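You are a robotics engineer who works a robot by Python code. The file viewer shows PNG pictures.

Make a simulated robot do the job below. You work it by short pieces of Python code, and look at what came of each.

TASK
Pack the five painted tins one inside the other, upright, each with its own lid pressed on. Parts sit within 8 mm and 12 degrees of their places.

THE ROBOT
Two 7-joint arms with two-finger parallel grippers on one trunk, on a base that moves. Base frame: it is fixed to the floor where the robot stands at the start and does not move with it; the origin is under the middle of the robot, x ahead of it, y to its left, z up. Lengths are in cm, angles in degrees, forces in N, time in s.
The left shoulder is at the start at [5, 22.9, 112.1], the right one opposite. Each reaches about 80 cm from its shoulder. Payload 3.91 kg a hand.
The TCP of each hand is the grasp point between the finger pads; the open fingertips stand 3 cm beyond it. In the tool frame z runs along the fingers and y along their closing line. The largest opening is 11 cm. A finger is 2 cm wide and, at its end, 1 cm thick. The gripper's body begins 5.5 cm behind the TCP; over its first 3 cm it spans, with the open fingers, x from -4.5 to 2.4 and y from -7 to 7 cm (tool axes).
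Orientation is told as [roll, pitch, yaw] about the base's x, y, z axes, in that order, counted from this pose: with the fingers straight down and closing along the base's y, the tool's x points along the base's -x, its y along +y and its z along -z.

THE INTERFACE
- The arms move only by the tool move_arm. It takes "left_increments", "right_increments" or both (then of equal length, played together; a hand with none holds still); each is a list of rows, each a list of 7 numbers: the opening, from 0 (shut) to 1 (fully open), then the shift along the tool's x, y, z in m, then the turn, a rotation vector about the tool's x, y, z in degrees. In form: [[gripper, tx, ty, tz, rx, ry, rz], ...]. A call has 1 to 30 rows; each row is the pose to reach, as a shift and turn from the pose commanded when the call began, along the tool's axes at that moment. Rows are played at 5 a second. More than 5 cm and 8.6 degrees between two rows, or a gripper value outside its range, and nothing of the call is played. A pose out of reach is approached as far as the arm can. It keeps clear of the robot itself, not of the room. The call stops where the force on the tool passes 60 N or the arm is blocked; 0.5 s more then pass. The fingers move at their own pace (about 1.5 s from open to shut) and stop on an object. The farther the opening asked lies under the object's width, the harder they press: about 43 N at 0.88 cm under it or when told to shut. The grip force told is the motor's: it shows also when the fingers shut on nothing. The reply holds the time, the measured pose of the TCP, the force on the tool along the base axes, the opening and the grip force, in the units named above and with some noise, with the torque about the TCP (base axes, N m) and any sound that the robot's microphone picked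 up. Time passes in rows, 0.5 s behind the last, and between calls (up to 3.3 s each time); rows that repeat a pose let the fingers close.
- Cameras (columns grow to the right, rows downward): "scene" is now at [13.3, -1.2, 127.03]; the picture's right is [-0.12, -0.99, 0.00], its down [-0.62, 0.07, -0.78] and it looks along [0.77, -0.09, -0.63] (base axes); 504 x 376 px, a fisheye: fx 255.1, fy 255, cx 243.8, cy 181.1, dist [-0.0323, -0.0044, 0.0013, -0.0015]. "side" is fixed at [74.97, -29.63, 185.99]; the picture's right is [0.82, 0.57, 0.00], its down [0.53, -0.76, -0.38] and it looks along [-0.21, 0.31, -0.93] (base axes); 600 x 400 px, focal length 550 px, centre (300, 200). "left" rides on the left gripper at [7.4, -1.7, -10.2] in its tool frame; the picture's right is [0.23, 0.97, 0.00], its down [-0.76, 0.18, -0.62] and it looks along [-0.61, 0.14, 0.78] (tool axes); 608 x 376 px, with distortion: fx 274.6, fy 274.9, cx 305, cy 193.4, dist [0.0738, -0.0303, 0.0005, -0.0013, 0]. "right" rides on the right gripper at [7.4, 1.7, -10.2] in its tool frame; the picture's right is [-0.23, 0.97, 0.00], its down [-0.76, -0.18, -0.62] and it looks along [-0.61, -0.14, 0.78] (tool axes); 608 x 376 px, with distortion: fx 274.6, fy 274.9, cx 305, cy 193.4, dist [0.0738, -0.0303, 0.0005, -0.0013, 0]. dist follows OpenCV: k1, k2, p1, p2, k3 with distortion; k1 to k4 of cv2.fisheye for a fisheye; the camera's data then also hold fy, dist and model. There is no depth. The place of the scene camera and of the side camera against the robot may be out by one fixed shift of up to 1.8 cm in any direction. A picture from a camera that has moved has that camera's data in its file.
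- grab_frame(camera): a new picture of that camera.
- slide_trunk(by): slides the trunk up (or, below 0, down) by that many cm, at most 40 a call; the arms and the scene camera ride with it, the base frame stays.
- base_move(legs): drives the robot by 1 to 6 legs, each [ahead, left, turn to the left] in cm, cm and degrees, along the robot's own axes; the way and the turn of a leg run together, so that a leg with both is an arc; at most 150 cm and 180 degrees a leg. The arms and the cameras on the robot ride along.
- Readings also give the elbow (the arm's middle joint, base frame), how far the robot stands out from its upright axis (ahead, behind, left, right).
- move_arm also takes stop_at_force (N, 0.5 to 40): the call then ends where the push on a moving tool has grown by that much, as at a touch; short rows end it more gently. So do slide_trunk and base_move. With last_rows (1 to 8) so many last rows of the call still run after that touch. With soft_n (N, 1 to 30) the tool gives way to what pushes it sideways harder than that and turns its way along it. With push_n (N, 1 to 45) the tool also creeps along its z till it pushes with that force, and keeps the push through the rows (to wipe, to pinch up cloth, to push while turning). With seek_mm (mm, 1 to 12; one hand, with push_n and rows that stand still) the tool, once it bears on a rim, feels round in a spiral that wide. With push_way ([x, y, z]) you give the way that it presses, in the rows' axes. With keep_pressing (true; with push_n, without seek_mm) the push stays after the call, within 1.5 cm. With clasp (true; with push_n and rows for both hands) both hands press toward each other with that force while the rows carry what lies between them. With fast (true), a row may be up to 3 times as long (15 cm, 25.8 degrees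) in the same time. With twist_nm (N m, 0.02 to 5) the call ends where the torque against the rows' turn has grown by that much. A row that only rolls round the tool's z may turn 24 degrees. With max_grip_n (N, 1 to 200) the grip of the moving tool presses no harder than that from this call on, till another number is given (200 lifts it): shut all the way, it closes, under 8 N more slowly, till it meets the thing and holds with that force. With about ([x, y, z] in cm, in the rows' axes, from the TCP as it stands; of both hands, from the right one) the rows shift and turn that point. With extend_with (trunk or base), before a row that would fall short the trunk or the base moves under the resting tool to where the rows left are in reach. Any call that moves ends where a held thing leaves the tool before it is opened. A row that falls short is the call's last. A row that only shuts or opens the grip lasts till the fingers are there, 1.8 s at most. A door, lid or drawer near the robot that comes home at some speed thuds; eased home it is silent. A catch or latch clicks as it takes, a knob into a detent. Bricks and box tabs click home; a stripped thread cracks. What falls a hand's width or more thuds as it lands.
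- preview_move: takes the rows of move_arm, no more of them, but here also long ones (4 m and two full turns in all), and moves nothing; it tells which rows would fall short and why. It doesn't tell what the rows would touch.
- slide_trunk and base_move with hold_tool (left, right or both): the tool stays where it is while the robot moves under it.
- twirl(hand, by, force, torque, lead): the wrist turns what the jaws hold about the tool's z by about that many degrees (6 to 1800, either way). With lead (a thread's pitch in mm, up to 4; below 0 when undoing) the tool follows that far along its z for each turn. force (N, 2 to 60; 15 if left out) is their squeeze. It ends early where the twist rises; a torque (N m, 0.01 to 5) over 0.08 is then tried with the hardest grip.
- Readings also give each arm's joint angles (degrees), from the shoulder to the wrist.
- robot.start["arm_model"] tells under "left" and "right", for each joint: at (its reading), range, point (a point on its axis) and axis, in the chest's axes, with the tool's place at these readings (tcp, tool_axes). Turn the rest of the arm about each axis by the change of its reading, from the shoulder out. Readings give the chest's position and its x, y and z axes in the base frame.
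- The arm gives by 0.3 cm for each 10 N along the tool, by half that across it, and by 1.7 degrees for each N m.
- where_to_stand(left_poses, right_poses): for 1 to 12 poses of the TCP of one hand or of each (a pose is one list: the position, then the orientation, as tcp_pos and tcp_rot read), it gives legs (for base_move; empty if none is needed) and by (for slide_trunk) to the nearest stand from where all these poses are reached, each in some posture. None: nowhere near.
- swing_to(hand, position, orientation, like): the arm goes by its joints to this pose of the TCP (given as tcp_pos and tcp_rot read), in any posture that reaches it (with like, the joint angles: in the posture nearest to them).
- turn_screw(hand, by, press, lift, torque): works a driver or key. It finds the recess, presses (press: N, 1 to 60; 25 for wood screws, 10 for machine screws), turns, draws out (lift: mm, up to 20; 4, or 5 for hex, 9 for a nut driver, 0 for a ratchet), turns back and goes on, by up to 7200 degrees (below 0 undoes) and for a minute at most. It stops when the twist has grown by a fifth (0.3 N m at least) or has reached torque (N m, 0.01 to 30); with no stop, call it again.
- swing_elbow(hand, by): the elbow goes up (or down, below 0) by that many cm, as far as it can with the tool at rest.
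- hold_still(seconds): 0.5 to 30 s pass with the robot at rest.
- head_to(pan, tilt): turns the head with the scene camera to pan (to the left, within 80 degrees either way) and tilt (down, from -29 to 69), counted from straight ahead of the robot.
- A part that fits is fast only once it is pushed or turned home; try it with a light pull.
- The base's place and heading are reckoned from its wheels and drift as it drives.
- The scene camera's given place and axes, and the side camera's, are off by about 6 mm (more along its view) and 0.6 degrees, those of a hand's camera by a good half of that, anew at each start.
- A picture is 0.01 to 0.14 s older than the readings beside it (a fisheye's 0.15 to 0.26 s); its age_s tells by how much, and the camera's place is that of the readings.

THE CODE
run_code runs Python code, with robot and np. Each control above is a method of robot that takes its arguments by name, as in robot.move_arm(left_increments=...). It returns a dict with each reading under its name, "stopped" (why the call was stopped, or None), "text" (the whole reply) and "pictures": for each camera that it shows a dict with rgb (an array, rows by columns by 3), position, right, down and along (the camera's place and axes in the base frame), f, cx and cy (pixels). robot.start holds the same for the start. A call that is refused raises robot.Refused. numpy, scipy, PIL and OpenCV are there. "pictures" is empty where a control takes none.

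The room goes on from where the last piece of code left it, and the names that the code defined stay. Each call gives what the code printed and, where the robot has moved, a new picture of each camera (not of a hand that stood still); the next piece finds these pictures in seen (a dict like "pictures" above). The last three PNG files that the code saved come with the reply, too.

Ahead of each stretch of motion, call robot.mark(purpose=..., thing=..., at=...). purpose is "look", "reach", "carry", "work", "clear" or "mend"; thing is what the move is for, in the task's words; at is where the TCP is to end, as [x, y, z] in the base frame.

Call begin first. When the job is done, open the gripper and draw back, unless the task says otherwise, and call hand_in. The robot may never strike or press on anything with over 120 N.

Request:
begin()

```text
The code runs in /workdir/runs/start0.
time_s: 0.0
left_tcp_pos: [40.27, 10.83, 118.69]
left_tcp_rot: [0.0, 0.0, 0.1]
left_wrist_force: [0.7, 0.5, 0.5]
left_moment: [-0.02, 0.0, 0.03]
left_finger_gap: 10.99
left_grasp_force: 0.0
left_joint angles: [114.2, 28.3, -73.9, 92.2, -65.3, 115.2, -107.3]
left_elbow: [30.24, 36.03, 124.44]
right_tcp_pos: [30.87, -17.0, 121.21]
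right_tcp_rot: [-0.1, 0.0, 0.1]
right_wrist_force: [-0.2, 0.2, -0.7]
right_moment: [0.01, -0.01, -0.02]
right_finger_gap: 11.01
right_grasp_force: 0.1
right_joint angles: [125.5, 43.3, -75.2, 108.9, -49.1, 115.2, -101.4]
right_elbow: [24.23, -42.8, 126.38]
trunk travel left (down, up): [-34.1, 16.2]
robot x, y, heading: [-0.23, -0.05, 0.0]
stands out: [44.7, 29.5, 42.7, 49.3]
chest position: [-0.03, -0.07, 112.12]
chest axes: [[1.0, 0.0, 0.0], [0.0, 1.0, 0.0], [0.0, 0.0, 1.0]]
head pan, tilt: [-6.6, 38.8]
at 0 s; pictures: scene, right, left, side
```

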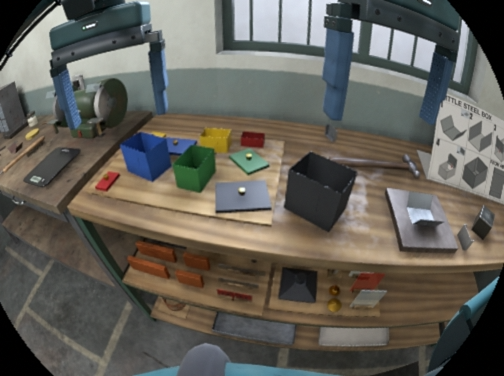

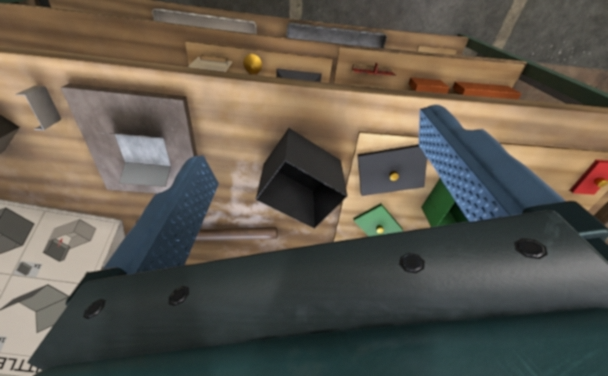

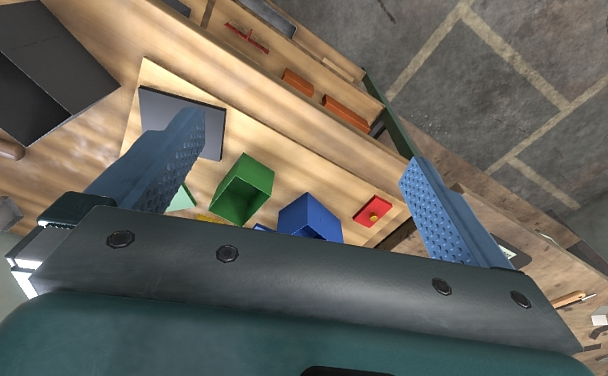

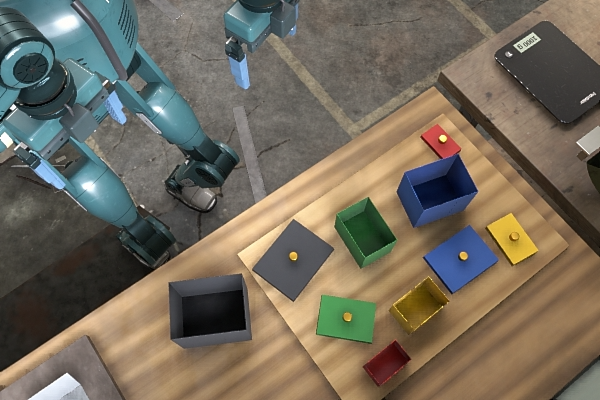

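```python
import cv2, json
from PIL import Image
S=robot.start
print(S.keys())
for k,v in S['pictures'].items():
    print(k,{a:(b if a!='rgb' else b.shape) for a,b in v.items()})
print(S['arm_model'])
print([m for m in dir(robot) if not m.startswith('_')])
def crop(p,box,s,name):
    im=p['rgb'] if isinstance(p,dict) else p
    x0,y0,x1,y1=box
    c=cv2.resize(im[y0:y1,x0:x1],None,fx=s,fy=s,interpolation=cv2.INTER_CUBIC)
    Image.fromarray(c.astype(np.uint8)).save(name)
crop(S['pictures']['side'],(150,100,580,400),3,'a.png')
crop(S['pictures']['scene'],(80,110,380,250),4,'b.png')
```

```text
dict_keys(['stopped', 'text', 'time_s', 'left_tcp_pos', 'left_tcp_rot', 'left_wrist_force', 'left_moment', 'left_finger_gap', 'left_grasp_force', 'left_joint angles', 'left_elbow', 'right_tcp_pos', 'right_tcp_rot', 'right_wrist_force', 'right_moment', 'right_finger_gap', 'right_grasp_force', 'right_joint angles', 'right_elbow', 'trunk travel left (down, up)', 'robot x, y, heading', 'stands out', 'chest position', 'chest axes', 'head pan, tilt', 'pictures', 'arm_model'])
scene {'position': array([ 13.3 ,  -1.2 , 127.03]), 'right': array([-0.1151, -0.9934,  0.    ]), 'down': array([-0.6224,  0.0721, -0.7794]), 'along': array([ 0.7742, -0.0897, -0.6265]), 'f': 255.1, 'cx': 243.8, 'cy': 181.1, 'fy': 255.0, 'dist': array([-0.0323, -0.0044,  0.0013, -0.0015]), 'model': 'fisheye', 'age_s': 0.191, 'rgb': (376, 504, 3)}
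right {'position': array([ 23.53, -15.14, 131.66]), 'right': array([0.2277, 0.9737, 0.0017]), 'down': array([ 0.7614, -0.1792,  0.6231]), 'along': array([ 0.6069, -0.1405, -0.7822]), 'f': 274.6, 'cx': 305.0, 'cy': 193.4, 'fy': 274.9, 'dist': array([ 0.0738, -0.0303,  0.0005, -0.0013,  0.    ]), 'model': 'radial', 'age_s': 0.051, 'rgb': (376, 608, 3)}
left {'position': array([ 33.03,   9.12, 128.81]), 'right': array([-2.304e-01,  9.731e-01, -9.000e-04]), 'down': array([0.7607, 0.1806, 0.6235]), 'along': array([ 0.6069,  0.1429, -0.7819]), 'f': 274.6, 'cx': 305.0, 'cy': 193.4, 'fy': 274.9, 'dist': array([ 0.0738, -0.0303,  0.0005, -0.0013,  0.    ]), 'model': 'radial', 'age_s': 0.04, 'rgb': (376, 608, 3)}
side {'position': array([ 74.97, -29.63, 185.99]), 'right': array([0.822 , 0.5695, 0.    ]), 'down': array([ 0.5274, -0.7612, -0.3775]), 'along': array([-0.215 ,  0.3103, -0.926 ]), 'f': 549.5, 'cx': 300.0, 'cy': 200.0, 'age_s': 0.045, 'rgb': (400, 600, 3)}
{'left': {'at': [114.2, 28.27, -73.86, 92.21, -65.32, 115.16, -107.28], 'range': [[-66.0, 170.0], [-23.0, 147.0], [-147.0, 147.0], [2.0, 144.0], [-164.0, 164.0], [-115.0, 115.0], [-172.0, 172.0]], 'point': [[5.0, 16.46, 0.0], [5.0, 22.9, 0.0], [12.47, 27.3, 3.36], [30.51, 35.89, 12.07], [34.72, 28.48, 16.91], [40.23, 10.86, 25.6], [40.23, 10.86, 20.1]], 'axis': [[0.0, -1.0, 0.0], [-0.4099, 0.0, 0.9121], [-0.8033, -0.4736, -0.361], [0.5138, -0.2448, -0.8222], [-0.2699, 0.8636, -0.4258], [0.9545, 0.2982, -0.0001], [-0.0001, 0.0007, 1.0]], 'slides': [False, False, False, False, False, False, False], 'tcp': [40.23, 10.85, 6.6], 'tool_axes': [[-1.0, -0.0012, -0.0001], [-0.0012, 1.0, -0.0007], [0.0001, -0.0007, -1.0]]}, 'right': {'at': [125.53, 43.35, -75.15, 108.85, -49.14, 115.16, -101.38], 'range': [[-66.0, 170.0], [-23.0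, 147.0], [-147.0, 147.0], [2.0, 144.0], [-164.0, 164.0], [-115.0, 115.0], [-172.0, 172.0]], 'point': [[5.0, -16.46, 0.0], [5.0, -22.9, 0.0], [10.5, -29.28, 3.93], [24.13, -42.77, 14.29], [27.22, -35.1, 19.56], [30.87, -17.01, 28.24], [30.87, -17.01, 22.74]], 'axis': [[0.0, -1.0, 0.0], [0.5811, 0.0, -0.8138], [0.5918, -0.6864, 0.4225], [-0.7048, -0.1863, 0.6845], [0.1789, 0.887, 0.4257], [-0.9803, 0.1976, 0.0001], [0.0, 0.0006, -1.0]], 'slides': [False, False, False, False, False, False, False], 'tcp': [30.87, -17.0, 9.24], 'tool_axes': [[-1.0, 0.0003, 0.0], [0.0003, 1.0, 0.0006], [0.0, 0.0006, -1.0]]}}
['Refused', 'start']
at 0 s; pictures: a.png, b.png
```

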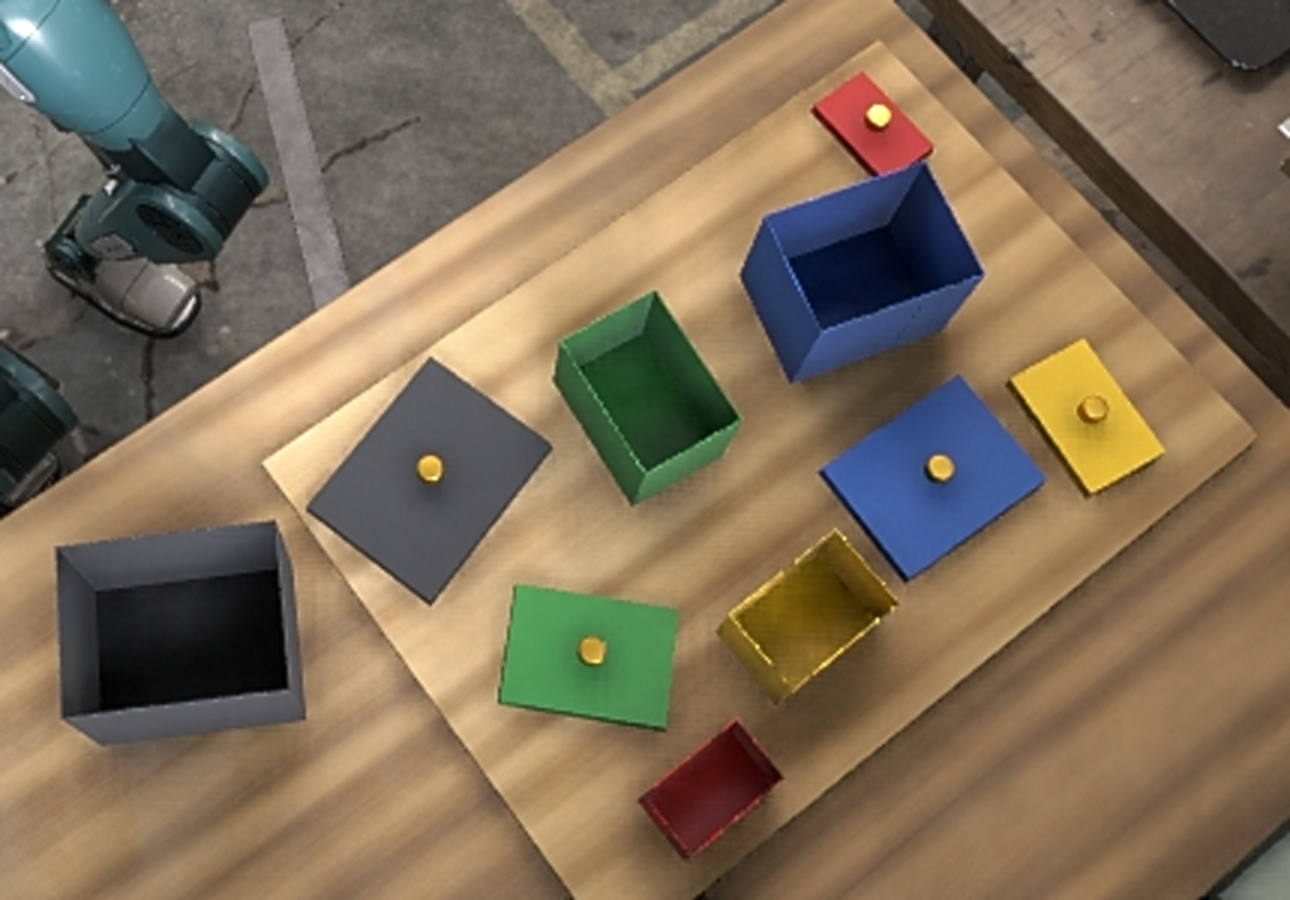

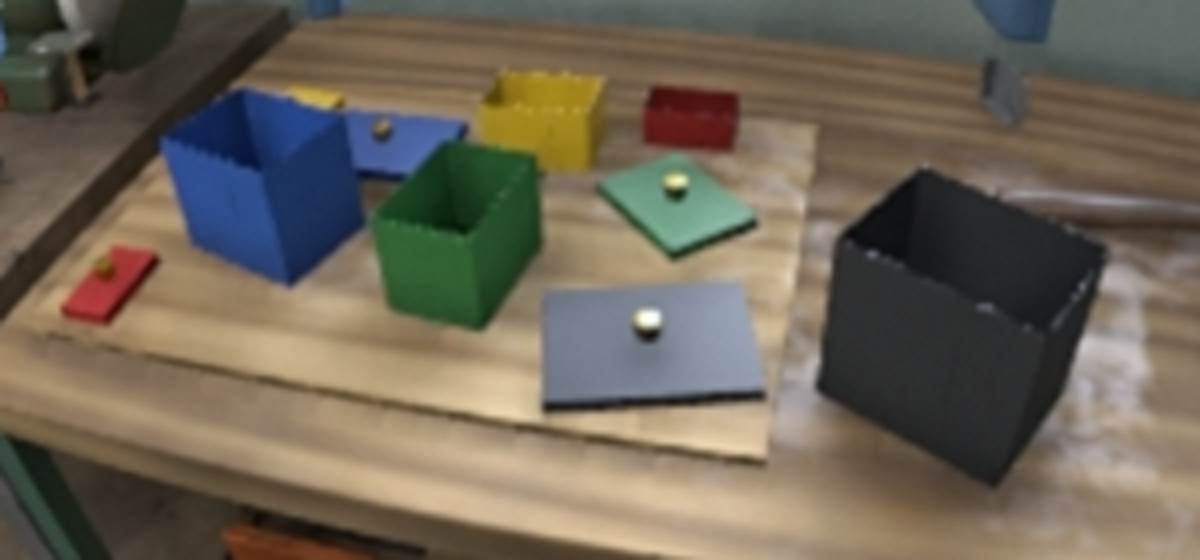

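```python
def avg(cam,n=8):
    ims=[];
    for i in range(n):
        r=robot.grab_frame(camera=cam); p=r['pictures'][cam]; ims.append(p['rgb'].astype(np.float32))
    q=dict(p); q['rgb']=np.clip(np.mean(ims,0)+.5,0,255).astype(np.uint8); q['sd']=float(np.std(ims,0).mean())
    return q,r
P0={}
for c in ['side','scene','left','right']:
    P0[c],r=avg(c,6); print(c,P0[c]['sd'],P0[c]['position'],r.get('time_s'))
print(r['text'])
crop(P0['side'],(150,200,390,380),5,'a.png')
crop(P0['side'],(320,110,560,300),5,'b.png')
crop(P0['side'],(300,260,480,400),6,'c.png')
```

```text
side 0.6767632961273193 [ 74.97 -29.63 185.99] None
scene 0.6642993092536926 [ 13.3   -1.2  127.03] None
left 6.899811267852783 [ 33.03   9.12 128.81] None
right 4.273306846618652 [ 23.53 -15.14 131.66] None
taken
at 0 s; pictures: a.png, b.png, c.png
```

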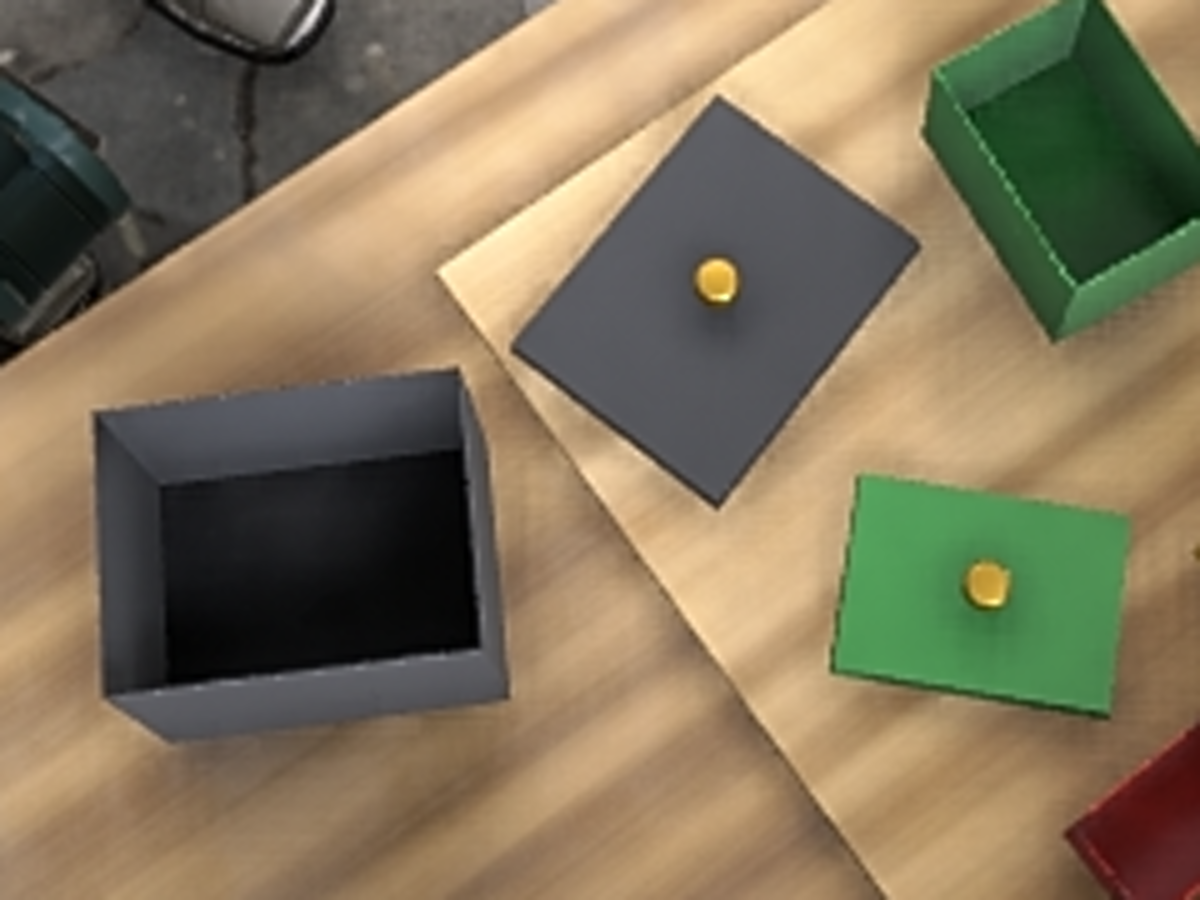

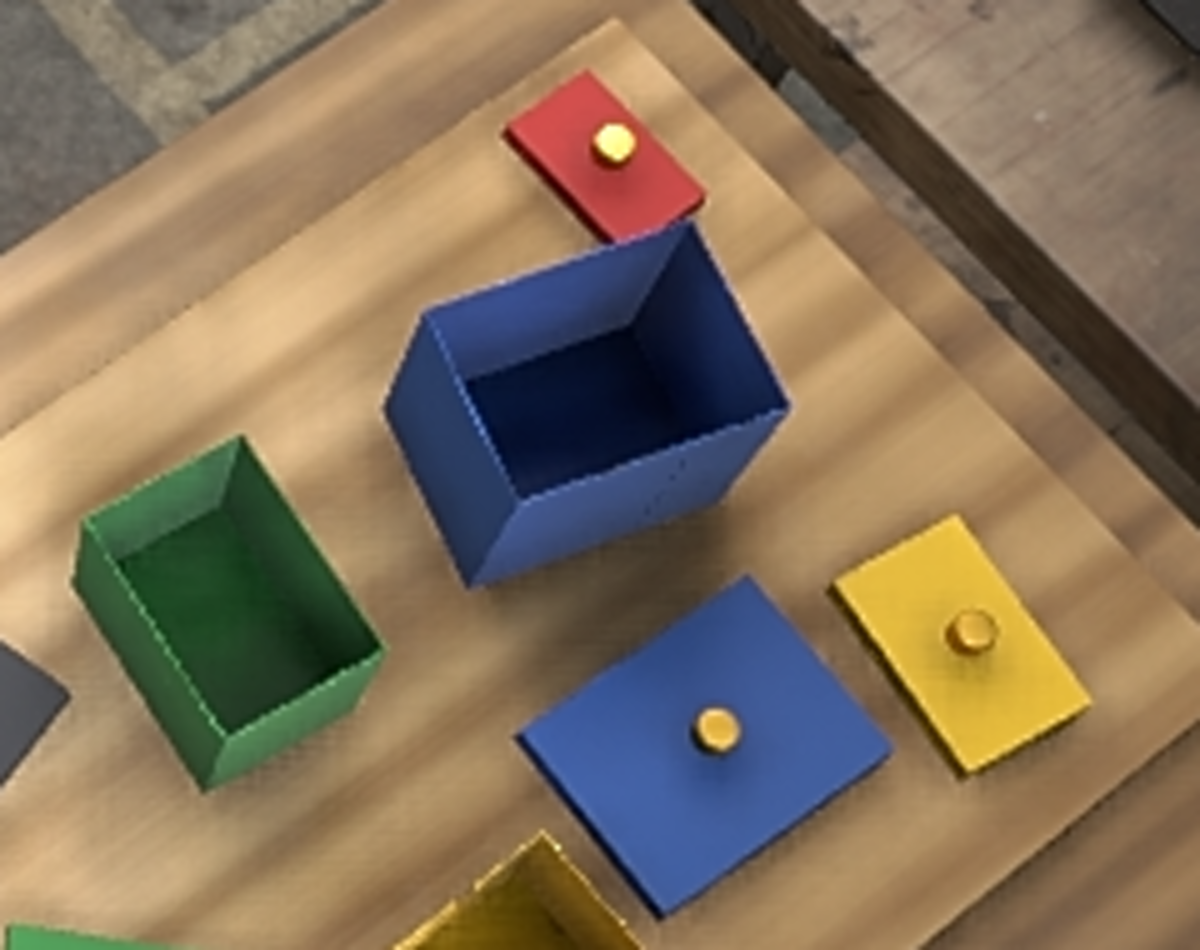

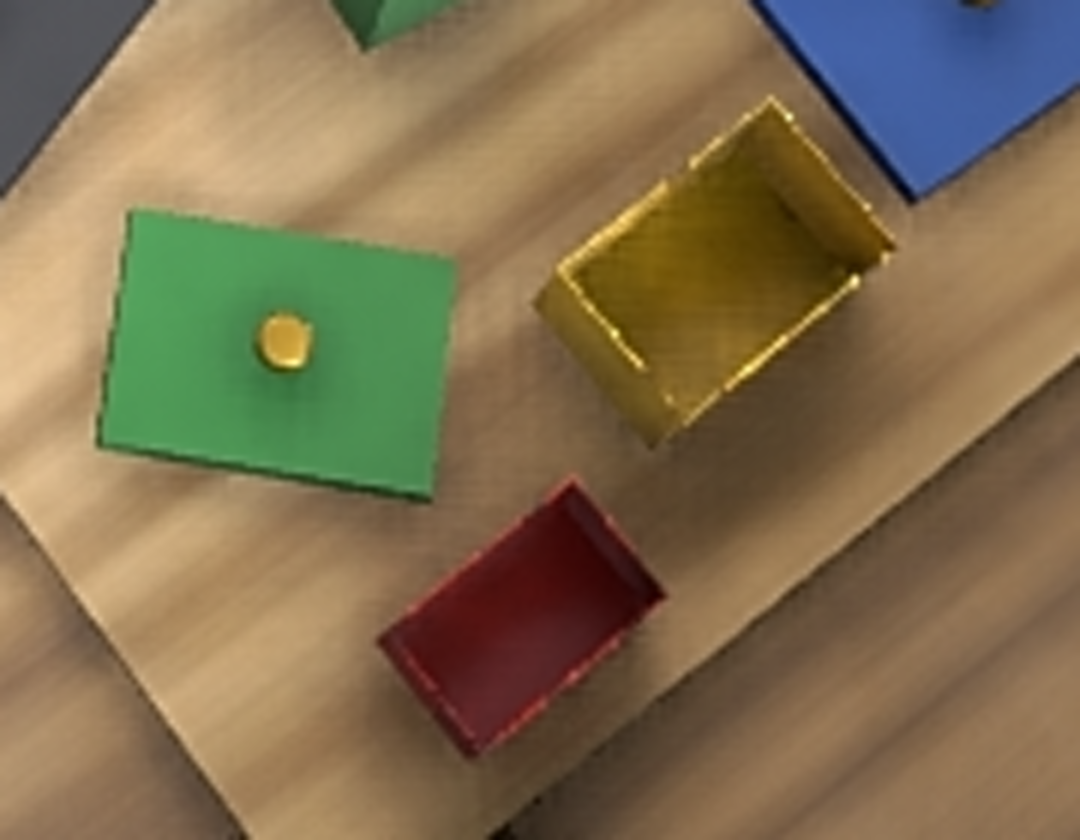

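```python
crop(P0['left'],(120,50,420,260),4,'a.png')
crop(P0['right'],(240,110,480,250),5,'b.png')
crop(P0['scene'],(85,120,285,230),7,'c.png')
```

```text
at 0 s; pictures: a.png, b.png, c.png
```

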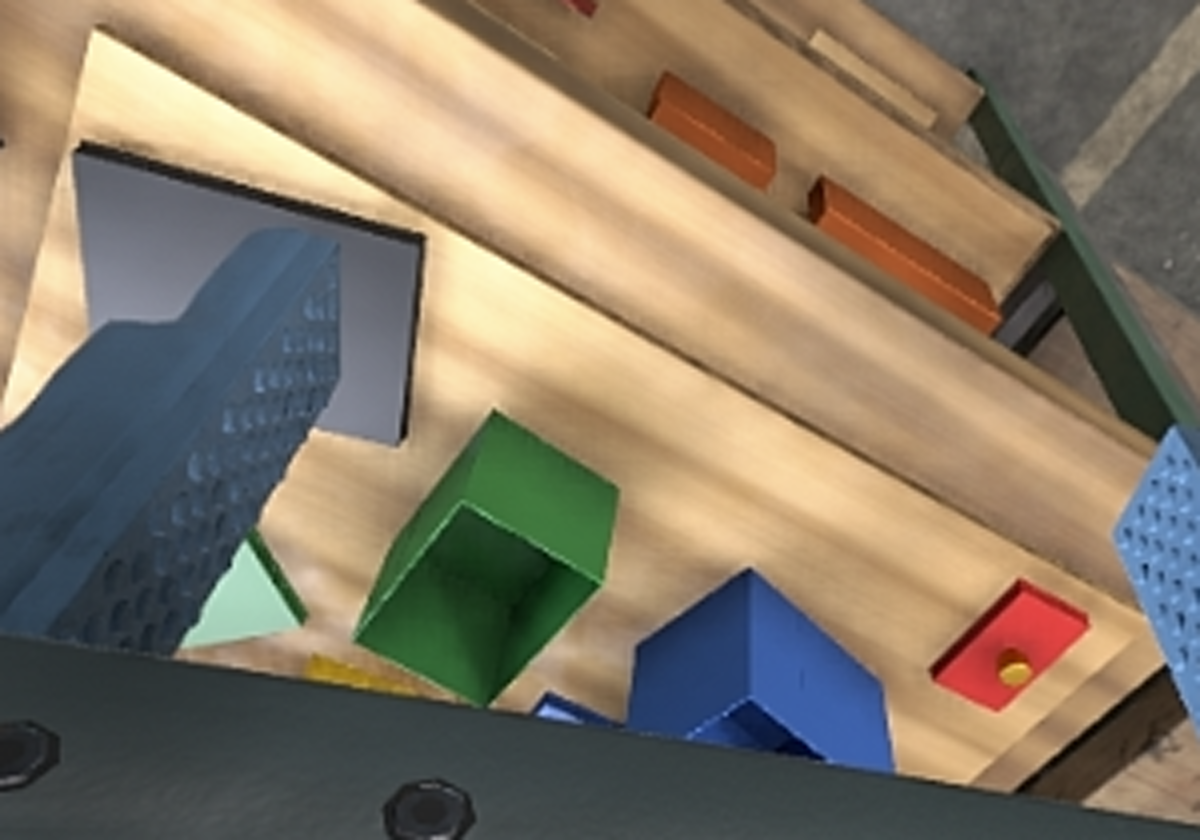

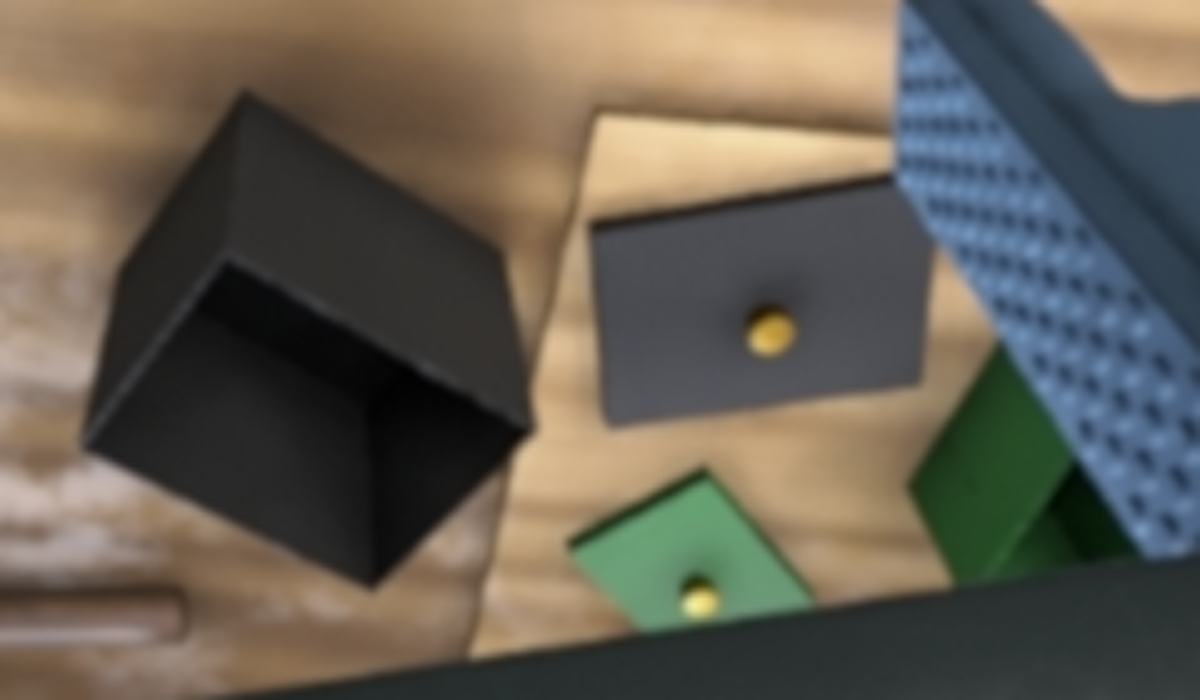

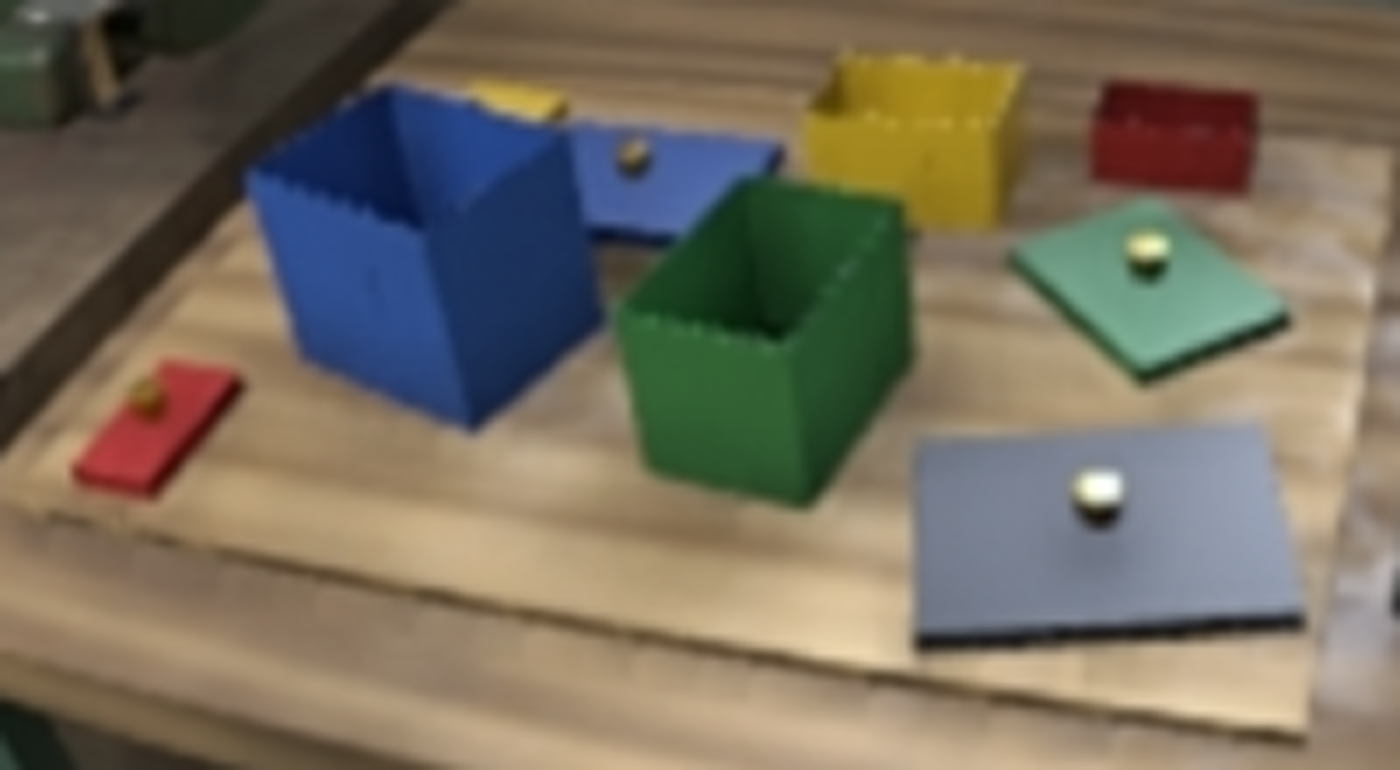

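```python
from scipy.spatial.transform import Rotation as Rot
from scipy.optimize import least_squares
def camR(p): 
    M=np.array([p['right'],p['down'],p['along']],float).T
    U,_,Vt=np.linalg.svd(M); return U@Vt
def proj(p,X,d=None):
    R=camR(p); t=np.array(p['position'],float)
    if d is not None:
        t=t+R@d[:3]; R=R@Rot.from_rotvec(np.radians(d[3:6])).as_matrix()
    Y=(np.atleast_2d(X)-t)@R
    a=Y[:,0]/Y[:,2]; b=Y[:,1]/Y[:,2]
    m=p.get('model')
    if m=='fisheye':
        r=np.hypot(a,b)+1e-12; th=np.arctan(r); k=p['dist']
        td=th*(1+k[0]*th**2+k[1]*th**4+k[2]*th**6+k[3]*th**8); a=a*td/r; b=b*td/r
    elif m=='radial':
        k1,k2,p1,p2,k3=p['dist']; r2=a*a+b*b; f=1+k1*r2+k2*r2**2+k3*r2**3
        a,b=a*f+2*p1*a*b+p2*(r2+2*a*a), b*f+p1*(r2+2*b*b)+2*p2*a*b
    return np.stack([p['f']*a+p['cx'],p.get('fy',p['f'])*b+p['cy']],1)
def ray(p,uv,d=None):
    R=camR(p); t=np.array(p['position'],float)
    if d is not None:
        t=t+R@d[:3]; R=R@Rot.from_rotvec(np.radians(d[3:6])).as_matrix()
    K=np.array([[p['f'],0,p['cx']],[0,p.get('fy',p['f']),p['cy']],[0,0,1]])
    q=np.array(uv,float).reshape(1,1,2); m=p.get('model')
    if m=='fisheye': n=cv2.fisheye.undistortPoints(q,K,np.array(p['dist'],float))[0,0]
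    elif m=='radial': n=cv2.undistortPoints(q,K,np.array(p['dist'],float))[0,0]
    else: n=np.array([(uv[0]-p['cx'])/p['f'],(uv[1]-p['cy'])/p['f']])
    v=R@np.array([n[0],n[1],1]); return t,v/np.linalg.norm(v)
def tri(rs):
    A=np.zeros((3,3));b=np.zeros(3)
    for t,v in rs:
        M=np.eye(3)-np.outer(v,v);A+=M;b+=M@t
    X=np.linalg.solve(A,b)
    return X,[round(float(np.linalg.norm(np.cross(X-t,v))),2) for t,v in rs]
def onz(p,uv,z,d=None):
    t,v=ray(p,uv,d); return t+v*(z-t[2])/v[2]
def C(x0,y0,s): return lambda u,v:(x0+(u+.5)/s-.5,y0+(v+.5)/s-.5)
sa=C(150,200,5);sb=C(320,110,5);sc=C(300,260,6);la=C(120,50,4);ra=C(240,110,5);ca=C(85,120,7);cb=C(80,110,4)
pts={
'board_nr':dict(side=sa(437,272),left=la(94,28),right=ra(597,113),scene=ca(1306,735)),
'klid_nr':dict(side=sa(513,348),left=la(75,154),right=ra(591,233),scene=ca(1305,615)),
'klid_nl':dict(side=sa(719,94),left=la(421,242),scene=ca(916,636)),
'klid_fl':dict(side=sa(921,243),left=la(398,445),right=ra(921,383),scene=ca(916,436)),
'klid_fr':dict(side=sa(719,505),right=ra(608,427),scene=ca(1264,423)),
'kknob':dict(side=sa(717,279),right=ra(771,335),scene=ca(1099,485)),
'gknob':dict(side=sa(988,583),right=ra(700,602),scene=ca(1148,245)),
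'rknob':dict(side=sb(615,142),left=la(1015,672),scene=ca(143,392)),
'g_nr':dict(side=sb(84,519),left=la(463,503),scene=ca(786,341)),
'g_nl':dict(side=sb(242,435),left=la(602,584),scene=ca(618,312)),
'g_fl':dict(side=sb(384,652),left=la(487,708),scene=ca(746,177)),
'g_fr':dict(side=sb(226,740),left=la(355,638),scene=ca(902,198)),
'g_nr_b':dict(side=sb(72,582),left=la(495,409),scene=ca(807,507)),
'k_1':dict(side=sa(93,411),right=ra(229,257),scene=cb(1040,332)),
'k_2':dict(side=sa(459,367),right=ra(535,430),scene=cb(838,238)),
'k_3':dict(side=sa(482,651),right=ra(373,590),scene=cb(924,167)),
'k_4':dict(side=sa(104,697),right=ra(83,444),scene=cb(1106,247)),
}
for k,v in pts.items():
    X,e=tri([ray(P0[c],uv) for c,uv in v.items()]); print(k,X.round(2),e)
```

```text
board_nr [ 48.09 -11.15  85.57] [0.73, 0.34, 0.61, 0.62]
klid_nr [ 52.47 -11.97  86.42] [0.78, 0.31, 0.58, 0.59]
klid_nl [52.98  0.36 86.48] [0.5, 0.56, 0.55]
klid_fl [62.51  0.09 86.7 ] [0.87, 0.4, 0.71, 0.72]
klid_fr [ 62.13 -12.45  86.69] [0.79, 0.78, 0.55]
kknob [57.45 -5.99 88.46] [0.73, 0.68, 0.49]
gknob [71.77 -9.56 88.35] [0.81, 0.7, 0.56]
rknob [68.02 31.48 87.89] [0.61, 0.32, 0.52]
g_nr [60.28  3.79 93.03] [0.63, 0.51, 0.61]
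g_nl [63.17  9.81 92.85] [0.53, 0.42, 0.5]
g_fl [71.83  5.76 92.69] [0.63, 0.41, 0.56]
g_fr [68.92 -0.22 92.8 ] [0.65, 0.55, 0.73]
g_nr_b [60.19  3.83 85.94] [0.62, 0.53, 0.64]
k_1 [ 44.69 -23.4   96.45] [0.73, 0.63, 0.65]
k_2 [ 53.55 -15.37  96.2 ] [0.59, 0.6, 0.44]
k_3 [ 59.88 -22.34  96.11] [0.69, 0.7, 0.5]
k_4 [ 50.93 -30.35  96.19] [0.75, 0.75, 0.71]
at 0 s; pictures: none, as the robot has not moved
```

```python
def rect(cs):
    cs=np.array(cs); c=cs.mean(0); e1=(cs[1]-cs[0]+cs[2]-cs[3])/2; e2=(cs[2]-cs[1]+cs[3]-cs[0])/2
    if np.linalg.norm(e1)<np.linalg.norm(e2): e1,e2=e2,e1
    y=np.degrees(np.arctan2(e1[1],e1[0])); y=(y+90)%180-90
    return [c[0],c[1],y,np.linalg.norm(e1),np.linalg.norm(e2),c[2]]
top={
'K':([sa(93,411),sa(459,367),sa(482,651),sa(104,697)],96.2),
'B':([sb(425,315),sb(692,220),sb(791,407),sb(521,501)],94.9),
'G':([sb(84,519),sb(242,435),sb(384,652),sb(226,740)],92.8),
'Y':([sc(556,267),sc(772,96),sc(897,247),sc(683,423)],90.8),
'R':([sc(378,642),sc(574,477),sc(668,595),sc(474,757)],88.8),
'Kl':([sa(513,348),sa(719,94),sa(921,243),sa(719,505)],86.6),
'Bl':([sb(521,733),sb(748,574),sb(892,747),sb(665,912)],86.6),
'Gl':([sc(131,209),sc(459,258),sc(434,494),sc(102,441)],86.6),
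'Yl':([sb(834,583),sb(957,513),sb(1092,701),sb(968,771)],86.6),
'Rl':([sb(507,128),sb(587,70),sb(706,192),sb(626,252)],86.6)}
M={k:rect([onz(P0['side'],u,z) for u in v]) for k,(v,z) in top.items()}
def corners(m,z=None):
    x,y,yaw,L,W,zt=m[:6]; a=np.radians(yaw); u=np.array([np.cos(a),np.sin(a),0]); v=np.array([-np.sin(a),np.cos(a),0])
    c=np.array([x,y,zt if z is None else z])
    return np.array([c+u*L/2*i+v*W/2*j for i,j in[(1,1),(-1,1),(-1,-1),(1,-1)]])
obs=[]
for k,(v,z) in top.items():
    for u in (v if k!='Rl' else v[:3]): obs.append(('side',k,'t',u))
def add(c,k,t,us):
    for u in us: obs.append((c,k,t,u))
add('side','K','b',[sa(170,743),sa(511,697)]); add('side','B','b',[sb(384,408),sb(470,589),sb(719,502)])
add('side','G','b',[sb(72,582),sb(204,793),sb(352,712)]); add('side','Y','b',[sc(532,303),sc(654,449)])
add('left','Kl','t',[la(75,154),la(421,242),la(398,445)]);add('left','Kl','b',[la(80,141),la(427,232)])
add('left','G','t',[la(463,503),la(602,584),la(487,708),la(355,638)]); add('left','G','b',[la(495,409),la(619,490)])
add('left','B','t',[la(750,698)]); add('left','B','b',[la(750,567),la(636,648),la(882,682)])
add('left','Rl','t',[la(1023,589),la(1089,627),la(997,712),la(933,678)]); add('left','Rl','b',[la(1020,578),la(1087,616)])
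add('right','K','t',[ra(229,257),ra(535,430),ra(373,590),ra(83,444)]); add('right','K','b',[ra(244,89),ra(501,254),ra(119,272)])
add('right','Kl','t',[ra(591,233),ra(921,383),ra(608,427)]); add('right','Gl','t',[ra(570,552),ra(706,474)])
add('scene','Kl','t',[ca(1305,615),ca(916,636),ca(916,436),ca(1264,423)])
add('scene','G','t',[ca(786,341),ca(618,312),ca(746,177),ca(902,198)]); add('scene','G','b',[ca(807,507),ca(645,470),ca(915,355)])
add('scene','B','t',[ca(246,170),ca(388,84),ca(567,130),ca(425,232)]); add('scene','B','b',[ca(298,359),ca(472,433),ca(603,323)])
add('scene','Y','t',[ca(805,116),ca(845,56),ca(1024,66),ca(998,126)]); add('scene','Y','b',[ca(997,228)])
add('scene','R','t',[ca(1093,121),ca(1107,81),ca(1259,90),ca(1255,131)]); add('scene','R','b',[ca(1092,181),ca(1249,193)])
add('scene','Gl','t',[ca(1010,252),ca(1150,197),ca(1290,307),ca(1143,369)])
add('scene','K','t',[cb(1040,332),cb(838,238),cb(924,167),cb(1106,247)]); add('scene','K','b',[cb(817,388),cb(996,487)])
add('scene','Rl','t',[ca(165,361),ca(239,367),ca(152,480),ca(74,470)])
names=list(M); cams=['side','scene','left','right']
D={c:np.zeros(6) for c in cams}; ZB=85.8; ZT=85.4
# shift init
O=[]
for c,k,t,u in obs:
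    z=M[k][5] if t=='t' else (ZT if k=='K' else ZB)
    X=onz(P0[c],u,z); i=int(np.argmin(np.linalg.norm(corners(M[k],z)-X,axis=1))); O.append((c,k,t,i,u))
sig={'side':[1.2,1.2,1.4,.5,.5,.5],'scene':[1.2,1.2,1.4,.5,.5,.5],'left':[.25,.25,.35,.3,.3,.3],'right':[.25,.25,.35,.3,.3,.3]}
def unpack(x):
    m={k:x[6*i:6*i+6] for i,k in enumerate(names)}; d={c:x[60+6*i:66+6*i] for i,c in enumerate(cams)}; return m,d,x[-2],x[-1]
def res(x):
    m,d,zb,zt=unpack(x); r=[]
    for c,k,t,i,u in O:
        X=corners(m[k],None if t=='t' else (zt if k=='K' else zb))[i]
        r+=list((proj(P0[c],X,d[c])[0]-u)/0.4)
    for c in cams: r+=list(d[c]/sig[c])
    for k in ['Bl','Gl','Yl','Rl']: r.append((m[k][5]-m['Kl'][5])/.03)
    return np.array(r)
x0=np.concatenate([M[k] for k in names]+[D[c] for c in cams]+[[ZB,ZT]])
s=least_squares(res,x0,loss='soft_l1'); M,D,ZB,ZT=unpack(s.x)
np.set_printoptions(precision=2,suppress=True,linewidth=160)
for k in names: print(k,M[k])
print(D,ZB,ZT,np.sqrt(np.mean(s.fun**2)))
cov=np.linalg.inv(s.jac.T@s.jac); print(np.sqrt(np.diag(cov))[:30].reshape(5,6))
```

```text
K [ 52.03 -22.64  42.15  12.08   9.31  95.96]
B [72.38 19.54 55.48 10.76  8.03 94.9 ]
G [ 65.76   5.15 -25.5    9.49   6.65  92.87]
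Y [80.83 -0.5  72.36  8.27  5.5  90.89]
R [ 81.41 -12.07  72.93   7.22   4.01  88.92]
Kl [57.34 -5.72 87.71 12.5   9.72 86.51]
Bl [82.98 12.48 69.37 11.17  8.26 86.51]
Gl [71.57 -9.26 26.46  9.9   7.04 86.51]
Yl [ 89.05  21.52 -26.58   8.51   5.83  86.51]
Rl [ 67.76  31.73 -18.04   7.2    4.44  86.52]
{'side': array([ 0.12, -0.62,  0.5 ,  0.12,  0.11, -0.41]), 'scene': array([-0.24,  0.52, -0.26, -0.25,  0.17,  0.44]), 'left': array([ 0.03,  0.06, -0.09, -0.1 ,  0.01, -0.26]), 'right': array([-0.07, -0.01,  0.14, -0.18, -0.2 ,  0.09])} 85.78585269695107 84.93862777200597 0.8487998856980896
[[0.41 0.35 0.3  0.17 0.14 0.54]
 [0.65 0.4  0.36 0.16 0.12 0.57]
 [0.56 0.27 0.34 0.14 0.1  0.59]
 [0.74 0.29 0.5  0.13 0.1  0.62]
 [0.75 0.31 0.59 0.12 0.1  0.65]]
at 0 s; pictures: none, as the robot has not moved
```

```python
for uv in [(0,371),(100,307),(200,240),(330,156),(435,87),(600,245)]:
    print(uv,onz(P0['side'],uv,85.4,D['side']))
for uv in [(69,208),(250,255),(400,265)]:
    print(uv,onz(P0['scene'],uv,85.4,D['scene']))
crop(P0['side'],(0,0,320,320),3,'a.png')
crop(P0['scene'],(0,150,504,376),2.5,'b.png')
for nm,lp,rp in [('L all',[[67.8,31.7,89.5,0,0,-18],[81.4,-12,92,0,0,-17],[89,21.5,89.5,0,0,-26],[52,-22.6,108,0,0,-48]],None),
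                 ('L red',[[67.8,31.7,89.5,0,0,-18],[81.4,-12,92,0,0,-107]],None),
                 ('L red2',[[67.8,31.7,89.5,0,0,72],[81.4,-12,92,0,0,-17]],None)]:
    try:
        r=robot.where_to_stand(left_poses=lp); print(nm,r['text'])
    except Exception as e: print(e)
```

```text
(0, 371) [ 27.07 -51.59  85.4 ]
(100, 307) [ 33.64 -33.29  85.4 ]
(200, 240) [ 40.46 -12.79  85.4 ]
(330, 156) [50.79 16.49 85.4 ]
(435, 87) [60.04 43.38 85.4 ]
(600, 245) [103.67  30.47  85.4 ]
(69, 208) [57.92 41.97 85.4 ]
(250, 255) [40.68 -5.38 85.4 ]
(400, 265) [ 31.42 -36.17  85.4 ]
L all legs: [[15.0, 15.0, 0.0], [0.0, 0.0, -90.0]]
by: 0.0
L red legs: [[15.0, 15.0, 0.0], [0.0, 0.0, -90.0]]
by: 0.0
L red2 legs: [[15.0, 15.0, 0.0], [0.0, 0.0, -90.0]]
by: 0.0
at 0 s; pictures: scene, side, a.png, b.png
```

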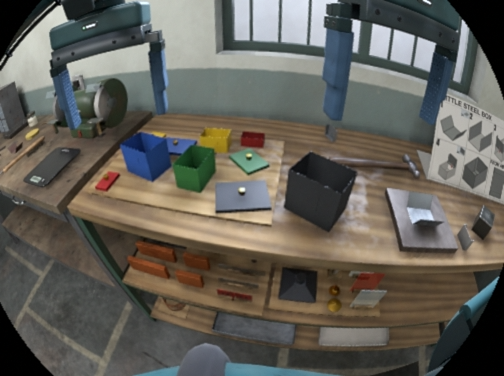

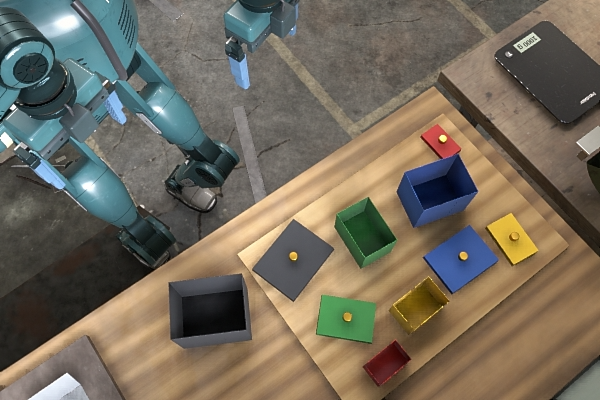

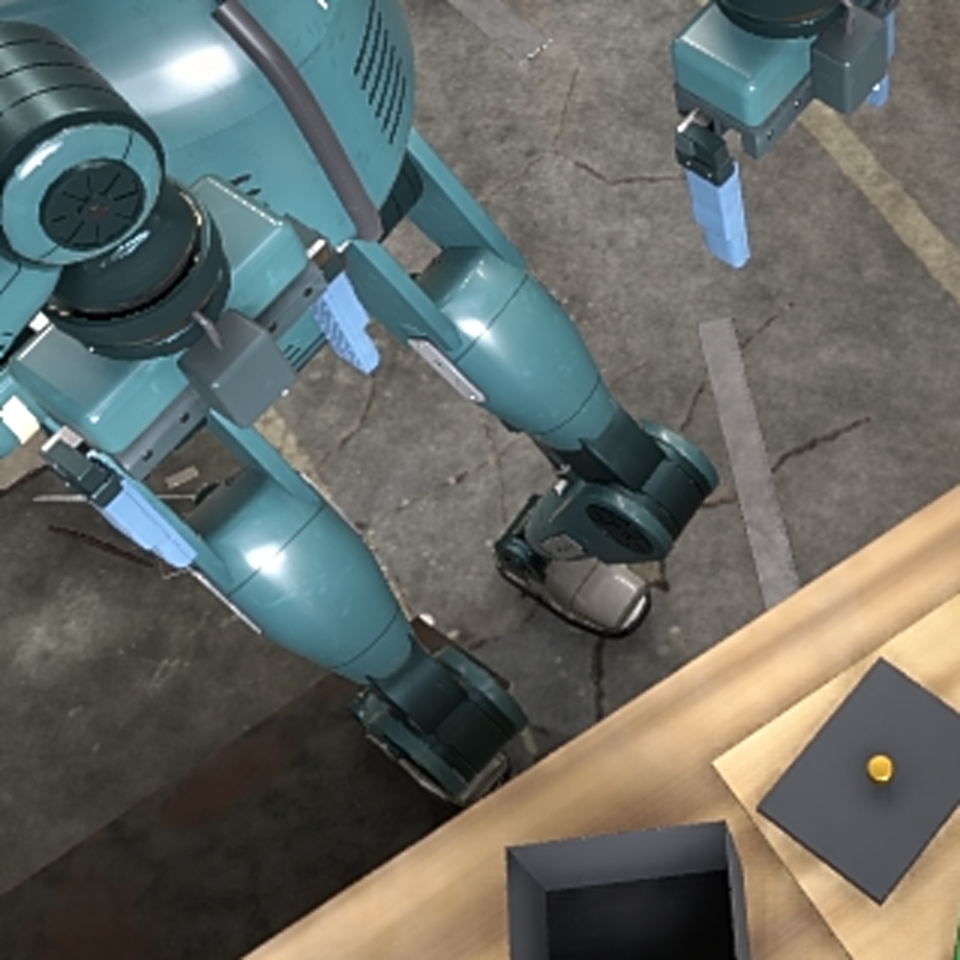

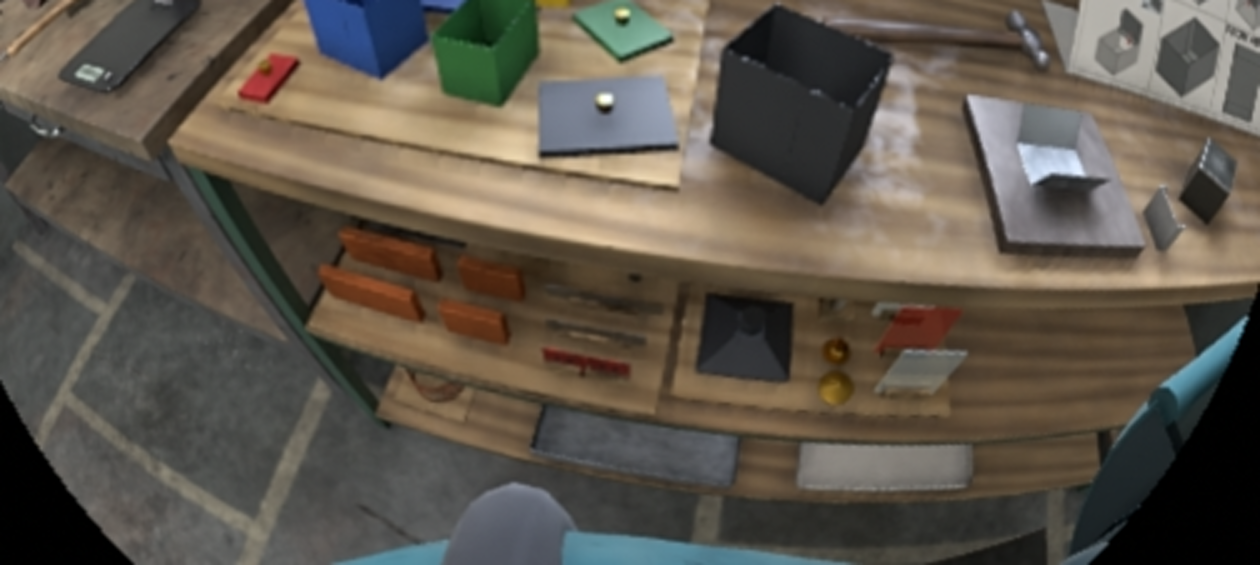

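```python
nb=np.array([0.9447,-0.328,0]); sbv=np.array([0.328,0.9447,0])
cc=C(0,150,2.5)
for a,b in [(cc(307,327),la(1058,225)),(cc(377,415),la(985,92)),(cc(413,318),la(822,178))]:
    X,e=tri([ray(P0['scene'],a,D['scene']),ray(P0['left'],b,D['left'])]); print(X,e,X@nb,X@sbv)
s3=C(0,0,3)
for z in [35,40,45,50,55]:
    print(z,[onz(P0['side'],s3(*u),z,D['side'])[:2] for u in [(716,490),(668,555),(527,730),(470,795)]])
print('toe',onz(P0['side'],s3(640,620),3,D['side']))
AM=S['arm_model']
def fk(q,h='left',full=False):
    a=AM[h]; R=np.eye(3); t=np.zeros(3); P=[]
    for i in range(7):
        p=np.array(a['point'][i]); P.append(R@p+t)
        Ri=Rot.from_rotvec(np.array(a['axis'][i])*np.radians(q[i]-a['at'][i])).as_matrix()
        t=R@(p-Ri@p)+t; R=R@Ri
    X=R@np.array(a['tcp'])+t; T=R@np.array(a['tool_axes']).T
    return (X,T,P) if full else (X,T)
for e in [2,20,30,40,50,60,90,120,144]:
    q=list(AM['left']['at']); q[3]=e; P=fk(q,full=True)[2]; print(e,np.linalg.norm(P[5]-P[1]))
```

```text
[58.85 40.2  45.27] [0.06, 0.06] 42.41461845288598 57.280136325058145
[59.9  41.55  5.26] [0.06, 0.06] 42.95485609320559 58.897278852318074
[57.88 21.16 50.07] [0.44, 0.44] 47.737085619611776 38.97196058600627
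35 [array([17.31, 21.21]), array([17.79, 12.72]), array([18.09, -9.46]), array([ 17.83, -17.48])]
40 [array([19.21, 19.55]), array([19.67, 11.34]), array([ 19.96, -10.11]), array([ 19.72, -17.86])]
45 [array([21.11, 17.89]), array([21.56,  9.96]), array([ 21.84, -10.76]), array([ 21.6 , -18.24])]
50 [array([23.01, 16.22]), array([23.45,  8.57]), array([ 23.71, -11.4 ]), array([ 23.48, -18.62])]
55 [array([24.91, 14.56]), array([25.33,  7.19]), array([ 25.59, -12.05]), array([ 25.37, -19.  ])]
toe [ 8.24 12.97  3.  ]
2 61.06438114844328
20 60.77128547241021
30 59.96011085557258
40 58.692767643567336
50 56.978909215831074
60 54.8315913571451
90 45.96824902014042
120 33.9752883850017
144 22.67391990429366
at 0 s; pictures: none, as the robot has not moved
```

```python
robot.mark(purpose="reach",thing="lid of the red tin",at=[67.8,31.7,89.8])
r=robot.slide_trunk(by=11); print(r['text'])
p=robot.grab_frame(camera='side')['pictures']['side']; crop(p,(0,0,320,320),3,'a.png')
```

```text
time_s: 1.9
left_tcp_pos: [40.24, 10.86, 129.63]
left_tcp_rot: [0.0, 0.0, 0.1]
left_wrist_force: [-0.2, 0.1, 0.7]
left_moment: [-0.02, 0.05, 0.06]
left_finger_gap: 10.99
left_grasp_force: 0.1
left_joint angles: [114.3, 28.3, -73.9, 92.1, -65.3, 115.2, -107.3]
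left_elbow: [30.45, 35.74, 135.1]
right_tcp_pos: [30.96, -16.99, 132.37]
right_tcp_rot: [-0.1, 0.1, 0.1]
right_wrist_force: [-0.4, 0.9, 0.3]
right_moment: [0.02, 0.02, 0.01]
right_finger_gap: 11.01
right_grasp_force: 0.0
right_joint angles: [125.6, 43.4, -75.3, 108.8, -49.1, 115.2, -101.4]
right_elbow: [24.04, -42.8, 137.3]
trunk travel left (down, up): [-45.1, 5.2]
robot x, y, heading: [-0.23, -0.05, 0.0]
stands out: [44.8, 29.5, 42.7, 49.3]
chest position: [0.14, -0.01, 123.07]
chest axes: [[1.0, 0.0, -0.0002], [0.0, 1.0, 0.0], [0.0002, 0.0, 1.0]]
head pan, tilt: [-6.6, 38.8]
at 2 s; pictures: scene, right, left, side, a.png
```

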